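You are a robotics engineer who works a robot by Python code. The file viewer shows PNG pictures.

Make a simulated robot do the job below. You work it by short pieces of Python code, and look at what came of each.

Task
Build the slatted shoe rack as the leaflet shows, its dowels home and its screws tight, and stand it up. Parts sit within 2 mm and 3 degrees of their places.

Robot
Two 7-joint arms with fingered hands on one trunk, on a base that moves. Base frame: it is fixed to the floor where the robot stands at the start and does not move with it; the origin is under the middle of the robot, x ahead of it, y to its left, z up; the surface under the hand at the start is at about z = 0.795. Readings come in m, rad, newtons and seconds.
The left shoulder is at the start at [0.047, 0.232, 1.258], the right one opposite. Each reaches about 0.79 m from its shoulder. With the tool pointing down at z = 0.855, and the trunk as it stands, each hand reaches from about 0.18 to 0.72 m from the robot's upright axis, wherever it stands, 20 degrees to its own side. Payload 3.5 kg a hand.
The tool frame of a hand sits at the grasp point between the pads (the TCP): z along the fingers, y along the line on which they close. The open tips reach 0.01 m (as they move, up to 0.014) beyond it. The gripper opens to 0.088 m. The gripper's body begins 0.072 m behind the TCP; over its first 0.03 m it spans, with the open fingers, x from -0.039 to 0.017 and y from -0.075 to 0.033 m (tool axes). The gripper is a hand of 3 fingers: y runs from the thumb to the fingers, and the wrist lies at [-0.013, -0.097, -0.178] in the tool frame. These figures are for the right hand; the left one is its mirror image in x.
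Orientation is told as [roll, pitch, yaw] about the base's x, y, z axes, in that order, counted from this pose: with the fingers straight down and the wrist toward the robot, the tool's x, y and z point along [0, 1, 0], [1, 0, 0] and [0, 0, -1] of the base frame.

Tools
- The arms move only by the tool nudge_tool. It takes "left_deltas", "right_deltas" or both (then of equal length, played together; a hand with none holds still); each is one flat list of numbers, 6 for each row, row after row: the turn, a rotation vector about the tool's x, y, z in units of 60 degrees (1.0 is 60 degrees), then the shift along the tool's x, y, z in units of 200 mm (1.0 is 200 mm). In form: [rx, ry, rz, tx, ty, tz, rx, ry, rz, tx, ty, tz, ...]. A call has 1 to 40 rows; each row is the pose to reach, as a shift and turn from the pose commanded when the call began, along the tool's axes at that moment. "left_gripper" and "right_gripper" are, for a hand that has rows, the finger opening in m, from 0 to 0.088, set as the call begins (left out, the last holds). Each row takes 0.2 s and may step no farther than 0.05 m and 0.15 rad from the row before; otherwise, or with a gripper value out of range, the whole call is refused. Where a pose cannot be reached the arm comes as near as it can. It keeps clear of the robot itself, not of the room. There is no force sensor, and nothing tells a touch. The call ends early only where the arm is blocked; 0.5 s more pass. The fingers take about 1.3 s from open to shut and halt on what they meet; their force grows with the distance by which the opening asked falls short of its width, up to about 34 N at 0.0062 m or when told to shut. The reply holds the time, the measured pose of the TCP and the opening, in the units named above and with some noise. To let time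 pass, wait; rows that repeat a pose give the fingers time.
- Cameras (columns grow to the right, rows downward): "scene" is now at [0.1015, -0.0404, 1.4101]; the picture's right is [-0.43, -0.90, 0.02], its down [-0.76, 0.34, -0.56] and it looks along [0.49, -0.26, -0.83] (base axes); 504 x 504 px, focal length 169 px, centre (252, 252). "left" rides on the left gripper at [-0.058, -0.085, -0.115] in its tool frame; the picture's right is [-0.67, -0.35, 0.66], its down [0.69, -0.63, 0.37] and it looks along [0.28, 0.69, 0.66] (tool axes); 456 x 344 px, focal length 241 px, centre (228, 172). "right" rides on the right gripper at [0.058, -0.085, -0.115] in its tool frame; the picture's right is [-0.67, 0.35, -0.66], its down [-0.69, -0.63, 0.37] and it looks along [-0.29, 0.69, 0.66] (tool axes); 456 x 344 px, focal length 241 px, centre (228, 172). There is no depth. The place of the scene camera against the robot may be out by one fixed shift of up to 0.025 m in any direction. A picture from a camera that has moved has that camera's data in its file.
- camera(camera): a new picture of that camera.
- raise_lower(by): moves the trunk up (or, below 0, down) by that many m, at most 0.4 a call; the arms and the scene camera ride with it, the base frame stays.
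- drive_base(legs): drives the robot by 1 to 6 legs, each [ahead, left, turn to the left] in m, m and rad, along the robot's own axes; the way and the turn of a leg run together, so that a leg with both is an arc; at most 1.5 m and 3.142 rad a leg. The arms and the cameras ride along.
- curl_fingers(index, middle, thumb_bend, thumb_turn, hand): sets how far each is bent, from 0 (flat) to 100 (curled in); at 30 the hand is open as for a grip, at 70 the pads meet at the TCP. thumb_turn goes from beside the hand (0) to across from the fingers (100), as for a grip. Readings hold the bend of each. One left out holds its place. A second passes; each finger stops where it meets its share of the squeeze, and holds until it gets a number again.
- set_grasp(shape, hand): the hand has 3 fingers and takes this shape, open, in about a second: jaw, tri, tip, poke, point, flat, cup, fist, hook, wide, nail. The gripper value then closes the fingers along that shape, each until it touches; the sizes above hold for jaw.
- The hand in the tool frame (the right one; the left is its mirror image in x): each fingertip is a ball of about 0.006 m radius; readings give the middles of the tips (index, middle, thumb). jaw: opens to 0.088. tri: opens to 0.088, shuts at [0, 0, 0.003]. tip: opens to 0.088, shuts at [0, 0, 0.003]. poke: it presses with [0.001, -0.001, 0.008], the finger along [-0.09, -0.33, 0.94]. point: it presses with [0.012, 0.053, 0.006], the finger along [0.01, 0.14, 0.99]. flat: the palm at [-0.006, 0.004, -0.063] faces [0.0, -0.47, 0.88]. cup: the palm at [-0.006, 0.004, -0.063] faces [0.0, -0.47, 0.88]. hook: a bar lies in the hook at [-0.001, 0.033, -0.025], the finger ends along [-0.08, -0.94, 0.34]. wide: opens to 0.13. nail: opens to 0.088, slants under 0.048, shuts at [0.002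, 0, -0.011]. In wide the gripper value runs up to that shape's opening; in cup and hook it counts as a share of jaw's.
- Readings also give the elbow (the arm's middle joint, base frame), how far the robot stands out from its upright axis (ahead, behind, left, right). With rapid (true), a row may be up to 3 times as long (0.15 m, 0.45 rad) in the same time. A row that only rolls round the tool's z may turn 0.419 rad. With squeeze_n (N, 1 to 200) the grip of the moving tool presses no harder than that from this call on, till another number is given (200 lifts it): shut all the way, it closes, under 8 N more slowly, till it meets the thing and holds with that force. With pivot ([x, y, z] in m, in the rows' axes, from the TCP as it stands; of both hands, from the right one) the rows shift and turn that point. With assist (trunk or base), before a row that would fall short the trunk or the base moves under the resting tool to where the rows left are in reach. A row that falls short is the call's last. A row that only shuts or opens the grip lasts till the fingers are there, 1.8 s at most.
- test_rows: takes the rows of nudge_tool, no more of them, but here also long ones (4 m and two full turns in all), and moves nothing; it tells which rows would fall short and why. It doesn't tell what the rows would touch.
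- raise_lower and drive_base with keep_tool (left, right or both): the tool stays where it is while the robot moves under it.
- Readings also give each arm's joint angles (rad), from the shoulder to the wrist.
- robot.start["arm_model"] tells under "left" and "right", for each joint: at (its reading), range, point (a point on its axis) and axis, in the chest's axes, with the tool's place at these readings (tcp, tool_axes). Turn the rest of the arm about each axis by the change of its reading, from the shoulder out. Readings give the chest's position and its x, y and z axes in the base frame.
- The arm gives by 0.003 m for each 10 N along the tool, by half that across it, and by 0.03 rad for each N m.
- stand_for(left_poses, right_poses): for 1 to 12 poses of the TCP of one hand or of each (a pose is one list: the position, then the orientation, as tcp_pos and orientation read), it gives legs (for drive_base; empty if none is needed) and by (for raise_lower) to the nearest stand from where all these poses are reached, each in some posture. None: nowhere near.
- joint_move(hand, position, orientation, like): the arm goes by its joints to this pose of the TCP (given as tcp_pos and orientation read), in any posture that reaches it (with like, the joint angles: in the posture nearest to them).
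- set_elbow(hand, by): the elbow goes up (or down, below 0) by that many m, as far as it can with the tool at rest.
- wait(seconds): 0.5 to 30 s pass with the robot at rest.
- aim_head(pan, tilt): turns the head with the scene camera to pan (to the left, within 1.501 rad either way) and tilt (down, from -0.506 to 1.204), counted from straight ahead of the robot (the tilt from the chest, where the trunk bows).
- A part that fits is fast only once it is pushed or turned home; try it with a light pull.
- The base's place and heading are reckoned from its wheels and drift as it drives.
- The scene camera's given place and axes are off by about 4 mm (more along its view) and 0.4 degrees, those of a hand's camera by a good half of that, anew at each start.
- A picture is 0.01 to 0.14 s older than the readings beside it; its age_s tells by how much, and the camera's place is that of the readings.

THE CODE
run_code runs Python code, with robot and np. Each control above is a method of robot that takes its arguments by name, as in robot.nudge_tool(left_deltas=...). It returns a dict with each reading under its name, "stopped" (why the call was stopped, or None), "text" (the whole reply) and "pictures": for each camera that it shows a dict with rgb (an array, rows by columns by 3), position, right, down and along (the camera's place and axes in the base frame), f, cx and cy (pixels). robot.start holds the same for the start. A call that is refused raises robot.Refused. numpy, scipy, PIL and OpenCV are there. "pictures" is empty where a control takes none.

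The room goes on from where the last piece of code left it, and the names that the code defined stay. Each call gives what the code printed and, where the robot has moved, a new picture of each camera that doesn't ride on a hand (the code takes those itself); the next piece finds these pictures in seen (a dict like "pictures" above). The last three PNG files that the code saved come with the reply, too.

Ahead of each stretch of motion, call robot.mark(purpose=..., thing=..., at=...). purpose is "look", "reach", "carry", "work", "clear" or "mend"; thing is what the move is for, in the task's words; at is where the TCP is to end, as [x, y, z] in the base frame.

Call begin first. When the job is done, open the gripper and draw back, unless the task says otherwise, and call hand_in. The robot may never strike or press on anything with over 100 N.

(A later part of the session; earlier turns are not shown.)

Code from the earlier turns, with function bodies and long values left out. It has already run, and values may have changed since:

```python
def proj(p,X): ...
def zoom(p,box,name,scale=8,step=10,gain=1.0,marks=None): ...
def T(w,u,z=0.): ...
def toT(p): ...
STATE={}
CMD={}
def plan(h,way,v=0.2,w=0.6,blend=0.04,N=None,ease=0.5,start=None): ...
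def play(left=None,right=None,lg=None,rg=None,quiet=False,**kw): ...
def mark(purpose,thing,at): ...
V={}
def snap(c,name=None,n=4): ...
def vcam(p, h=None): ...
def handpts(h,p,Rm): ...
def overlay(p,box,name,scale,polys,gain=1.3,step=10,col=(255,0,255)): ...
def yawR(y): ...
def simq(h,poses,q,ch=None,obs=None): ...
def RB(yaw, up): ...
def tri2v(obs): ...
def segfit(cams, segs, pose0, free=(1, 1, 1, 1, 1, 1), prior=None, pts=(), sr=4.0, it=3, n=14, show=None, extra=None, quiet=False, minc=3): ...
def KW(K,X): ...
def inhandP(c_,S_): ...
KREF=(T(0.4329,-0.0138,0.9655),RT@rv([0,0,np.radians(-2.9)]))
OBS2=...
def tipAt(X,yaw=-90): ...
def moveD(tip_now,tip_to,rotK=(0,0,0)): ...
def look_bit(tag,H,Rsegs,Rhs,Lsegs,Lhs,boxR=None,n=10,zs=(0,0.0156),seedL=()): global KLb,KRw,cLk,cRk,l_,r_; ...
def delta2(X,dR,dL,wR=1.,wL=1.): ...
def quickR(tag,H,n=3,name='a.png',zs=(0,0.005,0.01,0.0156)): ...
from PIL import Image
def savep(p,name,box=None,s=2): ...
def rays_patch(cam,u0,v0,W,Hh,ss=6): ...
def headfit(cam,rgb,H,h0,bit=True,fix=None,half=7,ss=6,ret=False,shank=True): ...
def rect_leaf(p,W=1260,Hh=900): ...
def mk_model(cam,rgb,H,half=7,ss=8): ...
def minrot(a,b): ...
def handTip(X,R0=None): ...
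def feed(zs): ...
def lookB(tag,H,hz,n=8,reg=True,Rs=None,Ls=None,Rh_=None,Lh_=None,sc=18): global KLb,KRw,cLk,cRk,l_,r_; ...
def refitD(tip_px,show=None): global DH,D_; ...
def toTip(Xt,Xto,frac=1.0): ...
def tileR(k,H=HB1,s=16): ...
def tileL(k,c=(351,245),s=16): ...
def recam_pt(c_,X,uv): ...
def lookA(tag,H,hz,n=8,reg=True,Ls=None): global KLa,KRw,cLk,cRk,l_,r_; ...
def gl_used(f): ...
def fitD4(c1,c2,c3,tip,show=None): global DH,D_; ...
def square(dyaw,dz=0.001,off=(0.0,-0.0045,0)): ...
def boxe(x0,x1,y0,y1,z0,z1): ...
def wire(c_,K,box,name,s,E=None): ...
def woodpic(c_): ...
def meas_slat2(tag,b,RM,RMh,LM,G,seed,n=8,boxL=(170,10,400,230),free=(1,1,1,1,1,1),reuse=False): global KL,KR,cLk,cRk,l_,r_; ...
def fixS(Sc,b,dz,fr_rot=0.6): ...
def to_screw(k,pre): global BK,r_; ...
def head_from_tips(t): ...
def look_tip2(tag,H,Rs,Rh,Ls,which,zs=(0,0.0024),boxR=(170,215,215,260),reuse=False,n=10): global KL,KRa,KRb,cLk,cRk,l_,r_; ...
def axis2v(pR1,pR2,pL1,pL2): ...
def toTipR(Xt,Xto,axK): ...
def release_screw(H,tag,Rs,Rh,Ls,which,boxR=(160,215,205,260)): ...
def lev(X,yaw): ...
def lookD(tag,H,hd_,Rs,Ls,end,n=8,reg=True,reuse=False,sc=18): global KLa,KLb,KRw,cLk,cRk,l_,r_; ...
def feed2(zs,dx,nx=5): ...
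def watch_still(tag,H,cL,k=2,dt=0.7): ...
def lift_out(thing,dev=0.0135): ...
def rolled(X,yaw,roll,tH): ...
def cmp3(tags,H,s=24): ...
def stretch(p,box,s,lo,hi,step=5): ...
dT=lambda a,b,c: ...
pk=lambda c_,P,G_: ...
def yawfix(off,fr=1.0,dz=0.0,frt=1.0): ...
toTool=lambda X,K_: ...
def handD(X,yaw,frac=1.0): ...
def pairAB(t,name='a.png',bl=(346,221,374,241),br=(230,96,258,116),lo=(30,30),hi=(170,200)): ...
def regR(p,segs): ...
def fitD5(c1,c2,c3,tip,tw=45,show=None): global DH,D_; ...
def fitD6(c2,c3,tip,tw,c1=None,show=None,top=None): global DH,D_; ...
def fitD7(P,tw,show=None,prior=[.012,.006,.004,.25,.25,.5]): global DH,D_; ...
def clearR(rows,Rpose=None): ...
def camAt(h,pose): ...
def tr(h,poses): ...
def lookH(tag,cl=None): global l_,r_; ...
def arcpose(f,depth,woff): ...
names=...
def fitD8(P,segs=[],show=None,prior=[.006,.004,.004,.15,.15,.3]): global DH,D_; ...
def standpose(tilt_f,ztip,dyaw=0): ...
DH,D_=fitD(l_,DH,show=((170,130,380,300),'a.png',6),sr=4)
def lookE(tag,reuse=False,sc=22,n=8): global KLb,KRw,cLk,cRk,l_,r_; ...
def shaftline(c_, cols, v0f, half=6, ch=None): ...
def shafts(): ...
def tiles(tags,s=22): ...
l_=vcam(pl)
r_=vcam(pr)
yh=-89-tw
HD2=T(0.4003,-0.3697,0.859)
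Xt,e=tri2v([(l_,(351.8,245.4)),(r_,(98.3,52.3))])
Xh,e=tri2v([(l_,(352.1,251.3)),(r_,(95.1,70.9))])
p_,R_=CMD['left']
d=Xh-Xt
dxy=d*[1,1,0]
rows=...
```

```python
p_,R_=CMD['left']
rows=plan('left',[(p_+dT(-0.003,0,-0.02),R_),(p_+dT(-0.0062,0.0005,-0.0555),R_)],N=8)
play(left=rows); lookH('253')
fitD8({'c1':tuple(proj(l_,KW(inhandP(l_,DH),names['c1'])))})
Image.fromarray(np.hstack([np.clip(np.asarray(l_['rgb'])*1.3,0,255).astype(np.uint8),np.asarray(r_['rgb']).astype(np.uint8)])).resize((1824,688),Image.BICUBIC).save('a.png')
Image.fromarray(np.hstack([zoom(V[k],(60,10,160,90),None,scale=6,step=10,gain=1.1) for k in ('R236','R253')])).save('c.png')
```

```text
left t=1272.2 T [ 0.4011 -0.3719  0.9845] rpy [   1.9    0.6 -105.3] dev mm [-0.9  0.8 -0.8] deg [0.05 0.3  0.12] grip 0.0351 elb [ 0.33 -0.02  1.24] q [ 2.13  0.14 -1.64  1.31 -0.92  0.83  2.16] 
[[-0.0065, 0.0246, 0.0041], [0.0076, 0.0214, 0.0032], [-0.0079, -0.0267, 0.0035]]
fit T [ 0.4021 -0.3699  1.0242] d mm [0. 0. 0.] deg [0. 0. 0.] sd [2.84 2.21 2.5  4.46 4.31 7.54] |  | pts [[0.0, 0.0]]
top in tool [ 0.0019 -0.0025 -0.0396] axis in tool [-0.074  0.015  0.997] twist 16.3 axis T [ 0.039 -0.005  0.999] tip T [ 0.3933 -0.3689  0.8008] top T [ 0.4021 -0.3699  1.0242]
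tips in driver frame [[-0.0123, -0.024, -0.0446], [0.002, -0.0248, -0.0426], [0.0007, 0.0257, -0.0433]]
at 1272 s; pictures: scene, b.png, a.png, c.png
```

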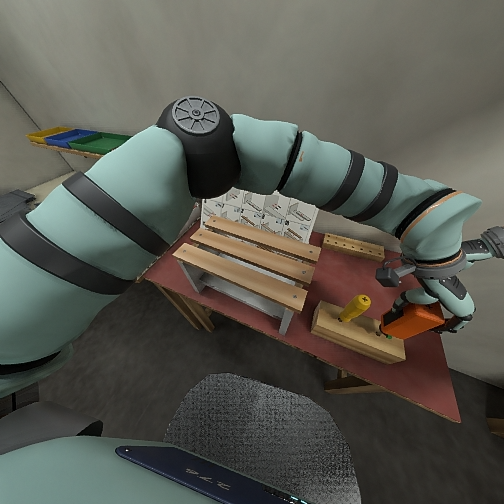

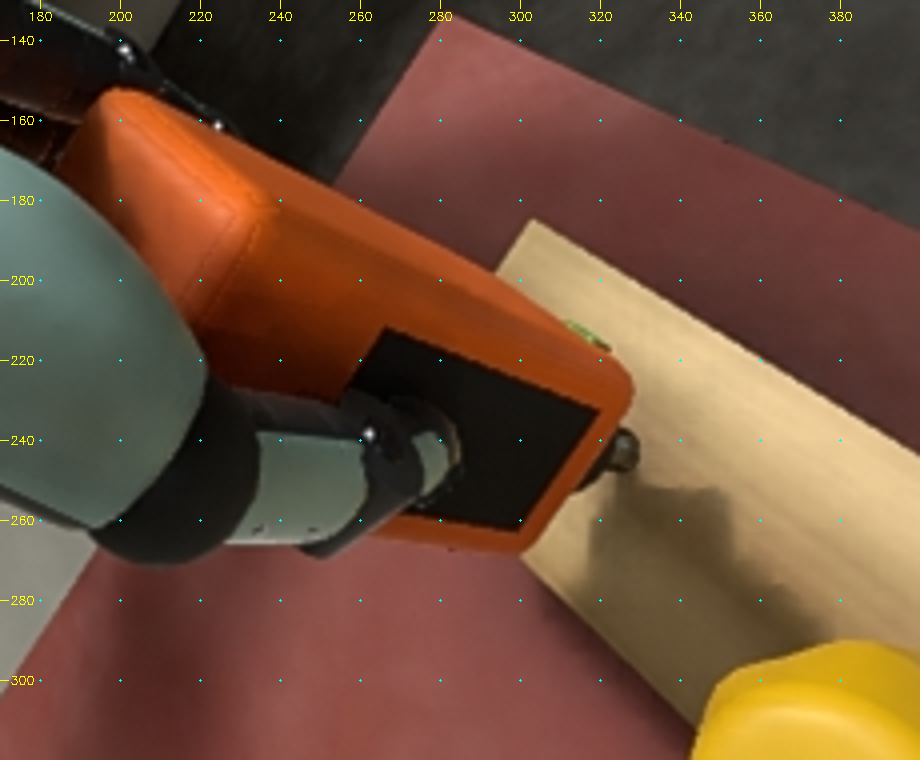

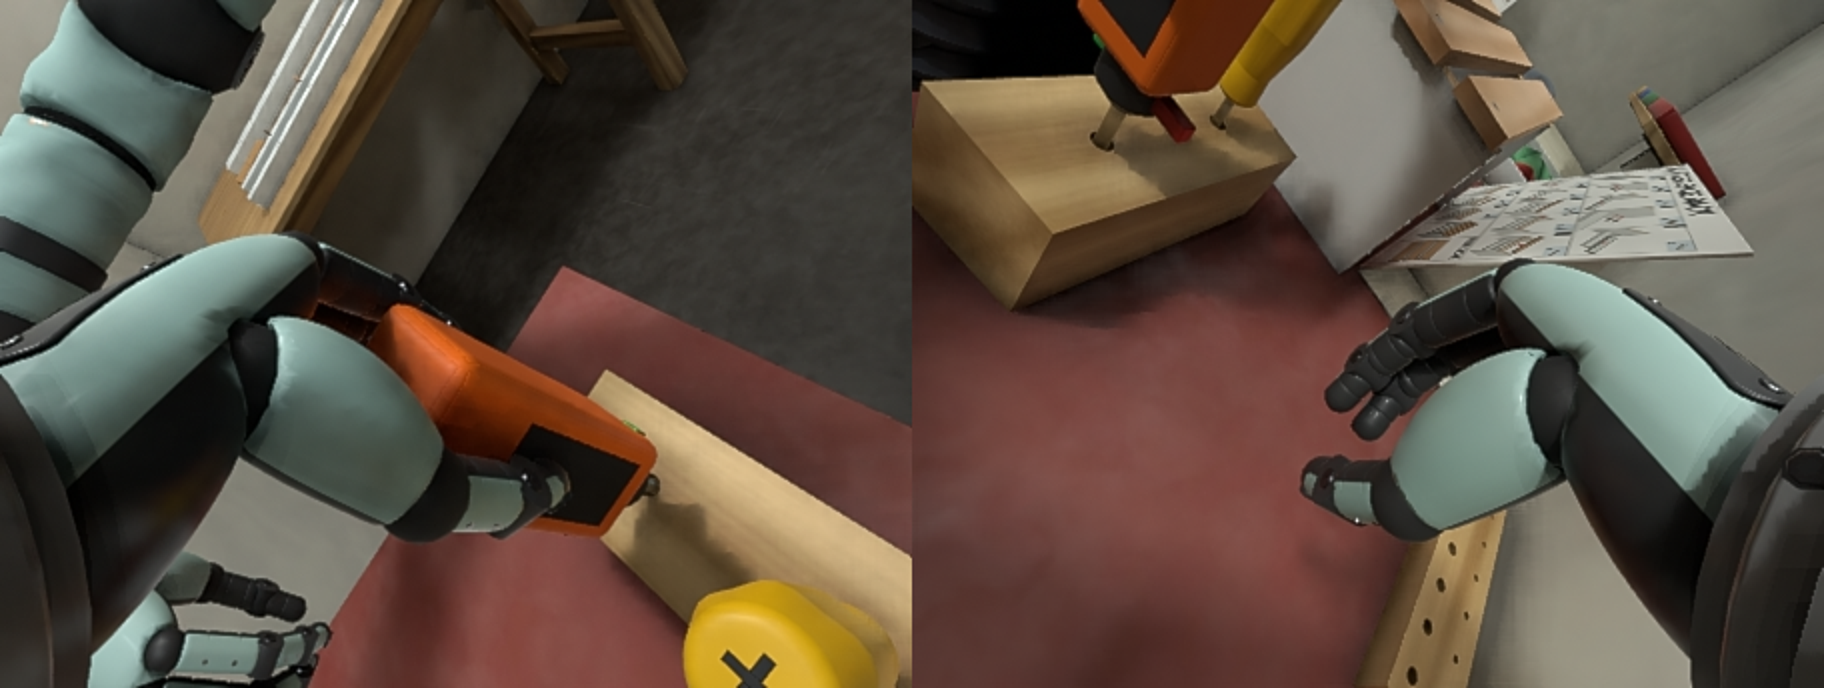

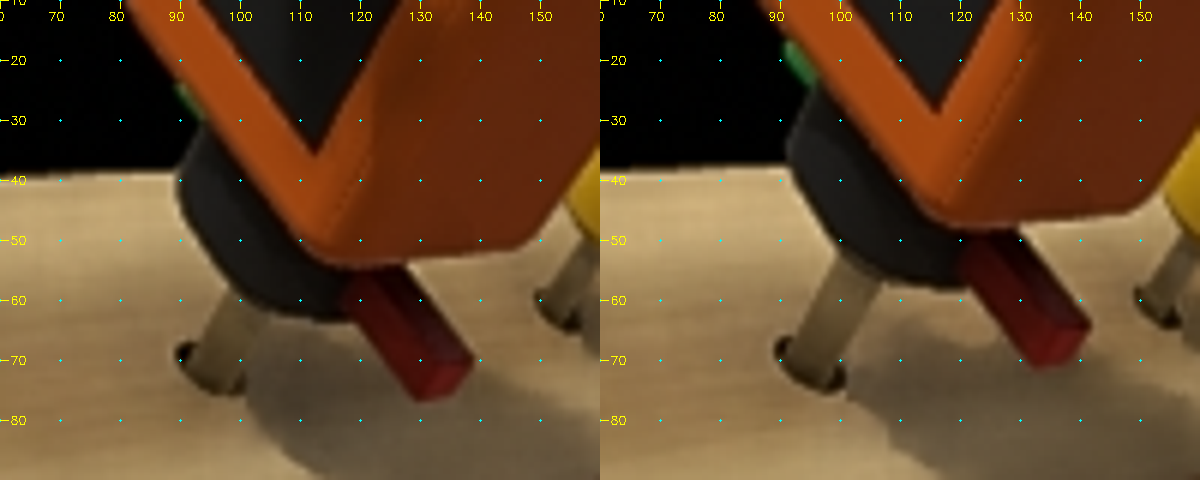

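```python
p_,R_=CMD['left']; seat=(p_-[0,0,0.0045],R_)
wayL=[(seat[0]+[0,0,0.085],R_),(T(0.39,-0.25,1.15),yawR(-92)),(T(0.35,-0.02,1.17),yawR(-65)),(T(0.29,0.20,1.14),yawR(-35))]
wayR=[(T(0.545,-0.47,0.98),RB(96,5)),(T(0.45,-0.56,1.06),RB(70,5))]
rowsL=plan('left',wayL,N=24,blend=0.05,start=seat); rowsR=plan('right',wayR,N=24,blend=0.04)
for r in rowsL: print(toT(r[0]).round(3),end=' ')
print(); print(simq('left',rowsL,STATE['left_joint angles'],obs=OBS2)); print(simq('right',rowsR,STATE['right_joint angles'],obs=OBS2))
print(robot.test_rows(left_deltas=tr('left',[seat]+rowsL),right_deltas=tr('right',[CMD['right']]+rowsR))['text'][:400])
print(min(min(np.linalg.norm(a-b)-r1-r2 for a,r1 in handpts('left',*l) for b,r2 in handpts('right',*r)) for l,r in zip(rowsL,rowsR)))
print(OBS2.keys())
```

```text
[ 0.402 -0.373  0.986] [ 0.402 -0.373  1.002] [ 0.402 -0.372  1.029] [ 0.401 -0.363  1.061] [ 0.399 -0.342  1.086] [ 0.396 -0.316  1.105] [ 0.394 -0.289  1.123] [ 0.39  -0.26   1.139] [ 0.386 -0.229  1.15 ] [ 0.381 -0.197  1.155] [ 0.375 -0.165  1.157] [ 0.37  -0.133  1.16 ] [ 0.364 -0.101  1.163] [ 0.358 -0.068  1.166] [ 0.352 -0.036  1.167] [ 0.345 -0.004  1.167] [0.337 0.028 1.163] [0.328 0.059 1.159] [0.32  0.091 1.155] [0.311 0.122 1.151] [0.303 0.153 1.146] [0.296 0.179 1.143] [0.291 0.195 1.141] [0.29 0.2  1.14] 
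(array([ 2.568 ,  2.2129, -1.8735,  2.2212, -1.5234,  1.6195,  2.4605]), {'e': 0.0, 'm': 0.242, 'yellow': 0.039, 'A': 0.169, 'B': 0.148, 'leaf': 0.25, 'body': 0.142}, array([-0.03,  0.34,  1.19]))
(array([-0.338 ,  1.5411,  0.7826,  1.7717,  2.738 , -1.6997, -0.388 ]), {'e': 0.0, 'm': 0.02, 'yellow': 0.167, 'A': 0.512, 'B': 0.215, 'leaf': 0.251, 'body': 0.365}, array([ 0.15, -0.72,  1.14]))
every row is in reach
left fingertips at the last pose, as now bent (base frame): [[0.346, 0.084, 1.135], [0.355, 0.095, 1.136], [0.313, 0.123, 1.136]]
right fingertips at the last pose, as now bent (base frame): [[0.268, -0.651, 1.057], [0.279, -0.66, 1.057], [0.257, -0.677, 1.056]]
0.11411938754318693
dict_keys(['yellow', 'A', 'B'])
at 1272 s; pictures: scene
```

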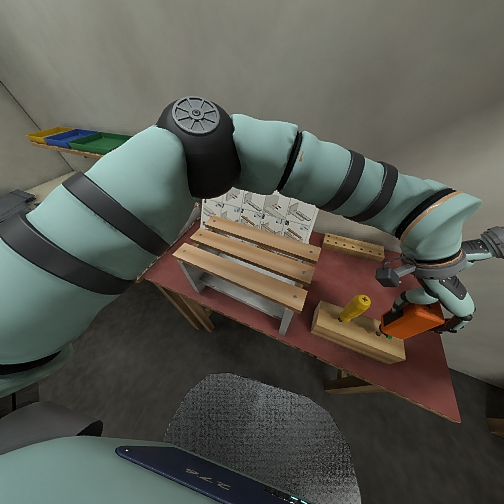

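```python
wayL=[(seat[0]+[0,0,0.10],R_),(T(0.39,-0.25,1.155),yawR(-94)),(T(0.365,-0.05,1.175),yawR(-75)),(T(0.34,0.10,1.17),yawR(-60))]
wayR=[(T(0.545,-0.47,0.98),RB(98,5)),(T(0.50,-0.52,1.04),RB(88,5))]
play(left=[(p_-[0,0,0.003],R_),seat])
rowsL=[seat]*3+plan('left',wayL,N=21,blend=0.04,start=seat); rowsR=[CMD['right']]*3+plan('right',wayR,N=21,blend=0.04)
t=robot.test_rows(left_deltas=tr('left',rowsL),right_deltas=tr('right',rowsR))['text']; print(t[:60])
assert t.startswith('every row')
mark('clear','driver',wayL[-1][0])
play(left=rowsL,right=rowsR,lg=0.078,rg=0.078)
pl=snap('left','L254',n=8); pr=snap('right','R254',n=8); ps=snap('scene','S254',n=8); l_=vcam(pl); r_=vcam(pr)
Image.fromarray(np.hstack([np.clip(np.asarray(pl['rgb'])*1.2,0,255).astype(np.uint8),np.asarray(pr['rgb']).astype(np.uint8)])).resize((1824,688),Image.BICUBIC).save('a.png')
zoom(ps,(140,150,460,400),'b.png',scale=4,step=1000,gain=1.15)
```

```text
left t=1272.8 T [ 0.4019 -0.3714  0.9814] rpy [   2.1    0.7 -105.3] dev mm [-0.   1.3  0.6] deg [0.11 0.1  0.06] grip 0.0351 elb [ 0.34 -0.02  1.24] q [ 2.13  0.13 -1.64  1.31 -0.92  0.83  2.16] 
every row is in reach
left fingertips at the last pose, as n
left t=1279.7 T [0.3389 0.0999 1.1687] rpy [  0.   -0.2 -59.9] dev mm [-1.1 -0.1 -1.3] deg [-0.2  -0.11  0.05] grip 0.0794 elb [0.06 0.33 1.28] q [ 2.45  1.8  -1.79  2.12 -1.14  1.4   2.29] 
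right t=1279.7 T [ 0.4988 -0.5187  1.0389] rpy [-0.3 -5.  88.2] dev mm [-1.2  1.3 -1.1] deg [-0.02 -0.28  0.14] grip 0.0788 elb [ 0.23 -0.69  1.15] q [ 0.41  1.63 -0.04  1.61  2.87 -1.78 -0.63]
at 1280 s; pictures: scene, a.png, b.png
```

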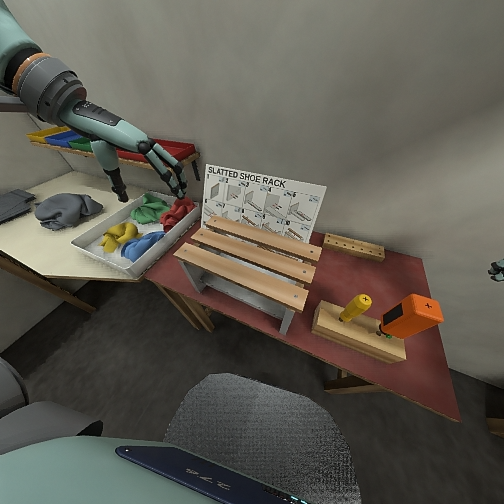

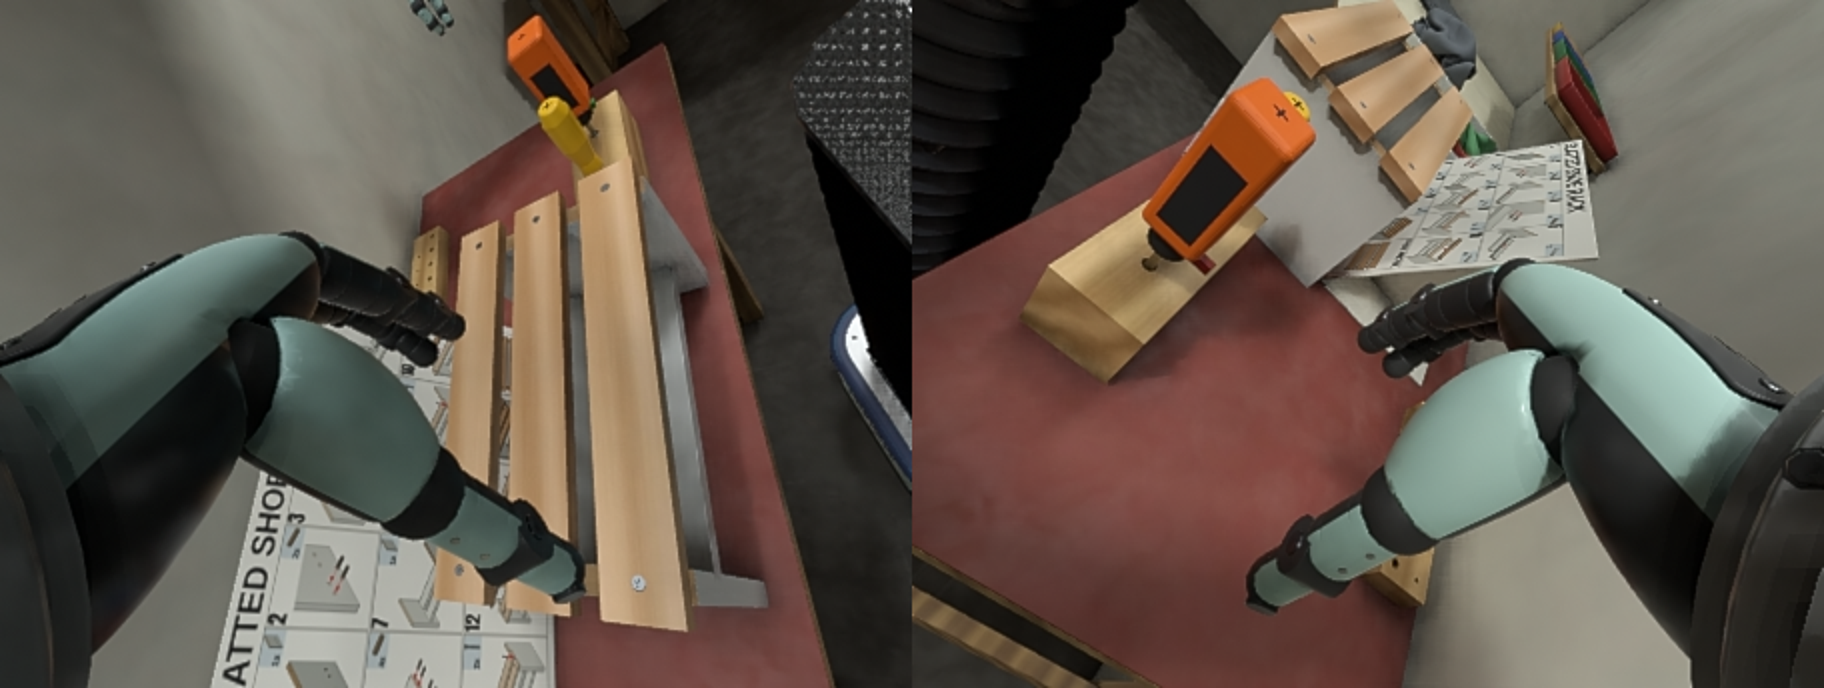

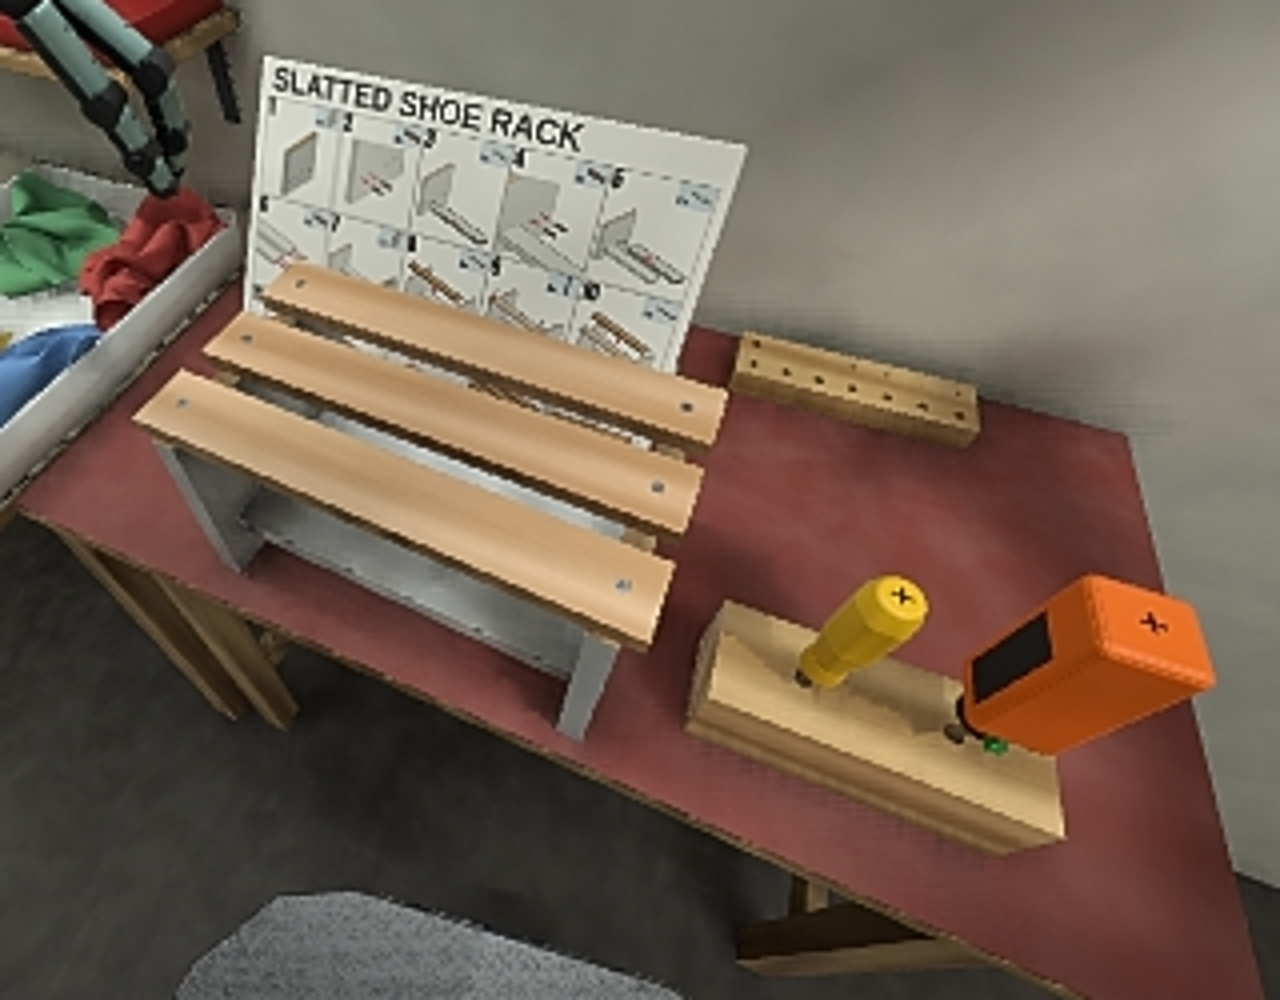

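```python
S=[]
for b in (-0.068,0.0,0.068):
    S+=[([b-0.02,-0.17,0.014],[b+0.02,-0.17,0.014],5),([b-0.024,-0.16,0.014],[b-0.024,0.06 if b>-0.01 else 0.16,0.014]),([b+0.024,-0.16,0.014],[b+0.024,-0.07 if b>0.01 else 0.06,0.014])]
S+=[([-0.088,0.17,0.014],[-0.048,0.17,0.014],6),([0.048,0.17,0.014],[0.088,0.17,0.014],6),([-0.095,0.158,-0.03],[-0.095,0.158,-0.16]),([-0.095,-0.14,-0.03],[-0.095,-0.14,-0.16])]
K=segfit([l_],[S],KREF,prior=[.003]*3+[.005]*3,sr=4,it=2,quiet=True); K=segfit([l_],[S],K,prior=[.002]*3+[.004]*3,sr=2,it=2)
heads=[KW(K,[b,s*0.149,0.014]) for b in (-0.068,0,0.068) for s in (-1,1)]
overlay(l_,(200,60,400,330),'a.png',5,pk(l_,K,[(s[0],s[1]) for s in S]),step=1000)
Image.fromarray(np.hstack([zoom(l_,(290,270,390,325),None,scale=7,step=1000,gain=1.4,marks=proj(l_,heads)),zoom(l_,(300,105,370,160),None,scale=7,step=1000,gain=1.7)])).save('b.png')
print([k for k in V.keys() if not (k[0] in 'LR' and k[1:2].isdigit())])
import glob; print(sorted(glob.glob('*.png')))
```

```text
fit T [ 0.4311 -0.0151  0.9693] d mm [-0.1  0.   0.1] deg [ 0. -0. -0.] sd [0.18 0.09 0.32 0.08 0.09 0.05] | 0:5 -1.40/0.67 0:14 0.09/0.05 0:14 0.05/0.16 0:5 -1.00/0.09 0:14 -0.25/0.12 0:14 0.15/0.22 0:5 -0.30/0.20 0:14 0.10/0.14 0:14 0.50/0.17 0:6 -0.09/0.17 0:6 -0.00/0.09 0:14 -0.11/0.18 0:14 -0.79/0.68 | pts []
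['S2', 'S3', 'pick_d2', 'S4', 'rock0', 'rock1', 'rock_', 'rock2', 'rock3', 'rock4', 'rock5', 'pick_d3', 'pick_d4', 'pick_d5', 'pick_d7', 'pick_d6', 'pick_d8', 'S5', 'S6', 'S7', 'S8', 'S9', 'S10', 'S11', 'S12', 'S13', 'S14', 'S15', 'S16', 'S17', 'S18', 'S72', 'S76', 'S77', 'S79', 'S80', 'S97', 'down_s2', 'up_s2', 'Rf3', 'Rf4', 'Rf5', 'Lf6', 'Rf6', 'Lf7', 'Rf7', 'Rf8', 'Rf9', 'ov_s3', 'down_s3', 'up_s3', 'ov_s4', 'down_s4', 'up_s4', 'S188', 'ov_s5', 'down_s5', 'up_s5', 'ov_s6', 'down_s6', 'up_s6', 'S254']
['a.png', 'b.png', 'c.png', 'd.png', 'e.png', 'l.png', 'left0.png', 'r.png', 'right0.png', 's.png', 'scene0.png']
at 1280 s; pictures: a.png, b.png
```

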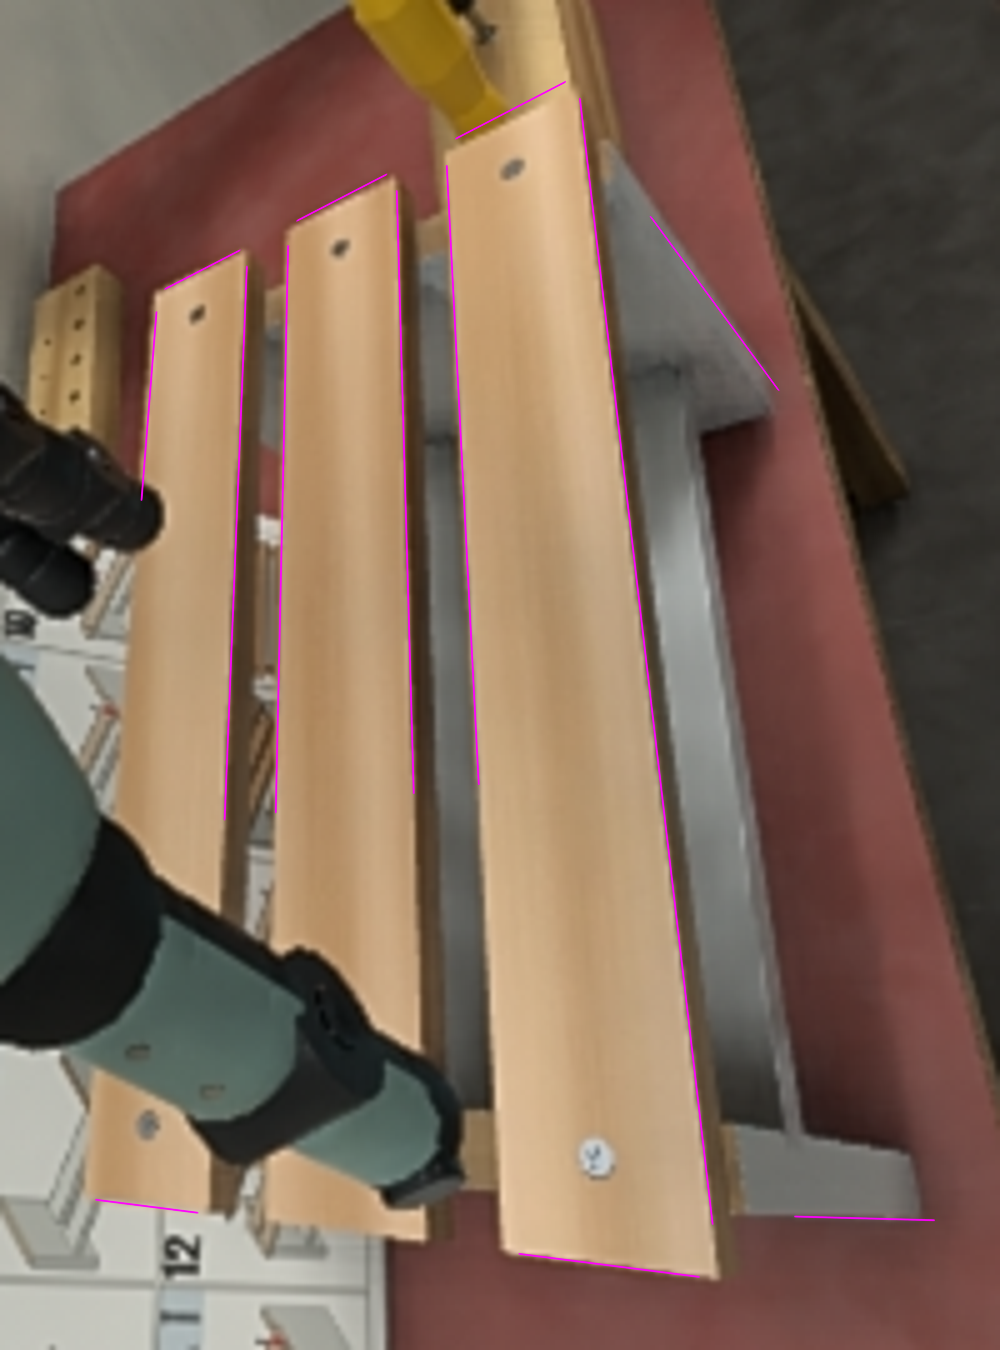

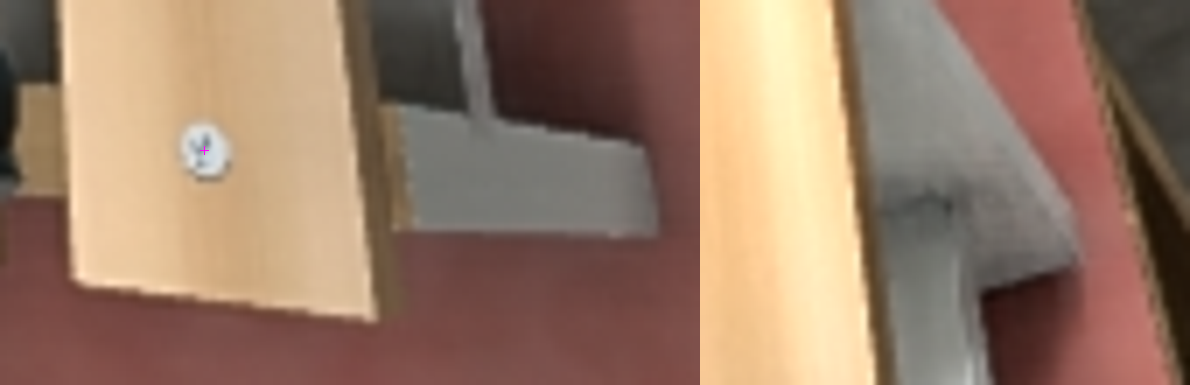

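```python
px=lambda x,y:(200+x/5,60+y/5)
P={(-0.068,-0.149,0.014):px(512,168),(0,-0.149,0.014):px(340,248),(0.068,-0.149,0.014):px(197,314),(-0.068,0.149,0.014):px(597,1158),(0.068,0.149,0.014):px(148,1125),
(-0.092,0.17,0.014):px(717,1277),(-0.044,0.17,0.014):px(503,1251),(0.092,0.17,0.014):px(86,1197),(0.044,0.17,0.014):px(210,1213),(-0.024,0.17,0.014):px(425,1239),(-0.044,-0.17,0.014):px(446,152),(0.092,-0.17,0.014):px(156,293),(0.044,-0.17,0.014):px(246,251),(0.024,-0.17,0.014):px(288,229),(-0.024,-0.17,0.014):px(396,177),
(-0.095,0.158,-0.17):px(920,1218),(-0.095,0.14,-0.17):px(912,1155),(-0.095,-0.14,-0.17):px(776,410)}
pts=[(0,list(k),v,0.4) for k,v in P.items()]
K2=segfit([l_],[[]],KREF,pts=pts,prior=[.005]*3+[.02]*3,it=3)
E=[([-0.095,0.158,0],[-0.095,0.158,-0.17]),([-0.095,0.14,0],[-0.095,0.14,-0.17]),([-0.095,0.158,-0.17],[-0.095,0.14,-0.17]),([-0.095,-0.14,0],[-0.095,-0.14,-0.17]),([-0.095,-0.14,-0.17],[-0.05,-0.14,-0.17])]
for b in (-0.068,0,0.068):
    c=[[b-0.024,-0.17,0.014],[b+0.024,-0.17,0.014],[b+0.024,0.17,0.014],[b-0.024,0.17,0.014]]; E+=[(c[i],c[(i+1)%4]) for i in range(4)]
overlay(l_,(200,60,400,330),'a.png',5,pk(l_,K2,E),step=1000)
zoom(V['L225_2'],(200,200,456,344),'b.png',scale=4,step=1000,gain=1.3)
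```

```text
fit T [ 0.4334 -0.0152  0.966 ] d mm [ 0.5 -1.4  0.5] deg [-0.31  0.06  0.08] sd [0.25 0.16 0.45 0.13 0.15 0.08] |  | pts [[0.3, -0.0], [0.1, 0.0], [0.1, 0.1], [-0.3, -0.0], [0.1, 0.1], [0.0, 0.1], [-0.0, -0.1], [-0.3, 0.0], [-0.4, -0.0], [0.3, 0.3], [0.0, 0.0], [-0.1, 0.3], [0.1, -0.2], [-0.0, 0.2], [0.1, -0.1], [0.6, -0.2], [-0.1, -0.4], [-0.2, -0.0]]
at 1280 s; pictures: a.png, b.png
```

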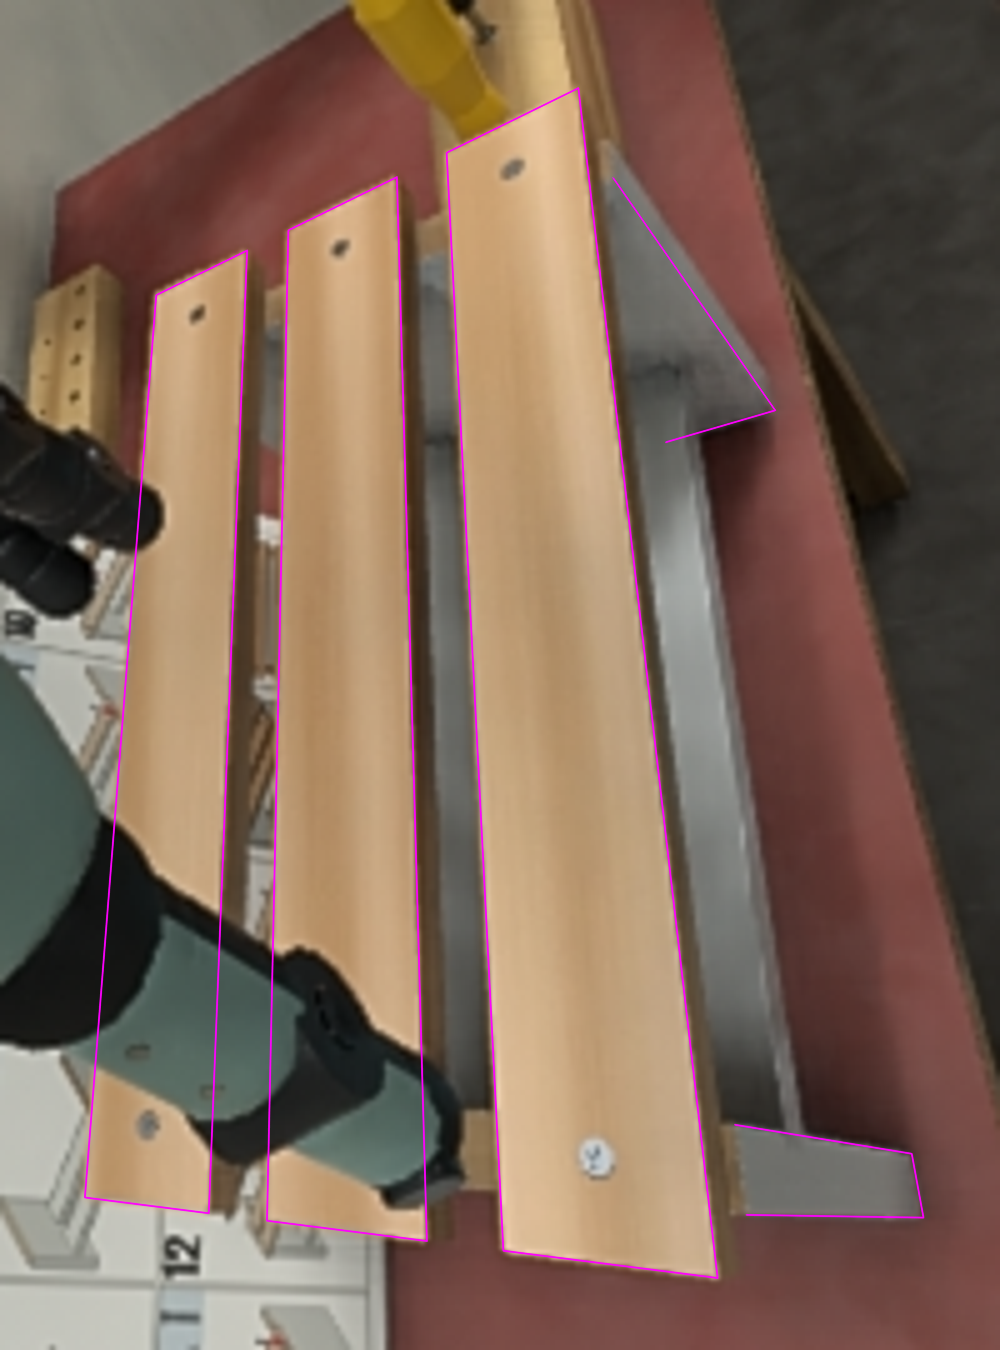

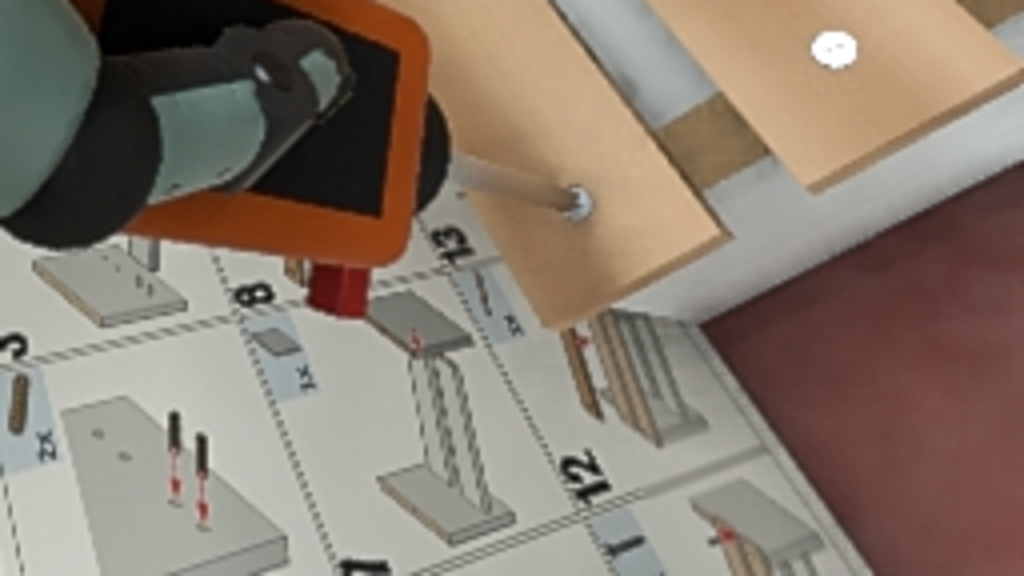

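Request:
hand_in()

```text
Handed in.
```

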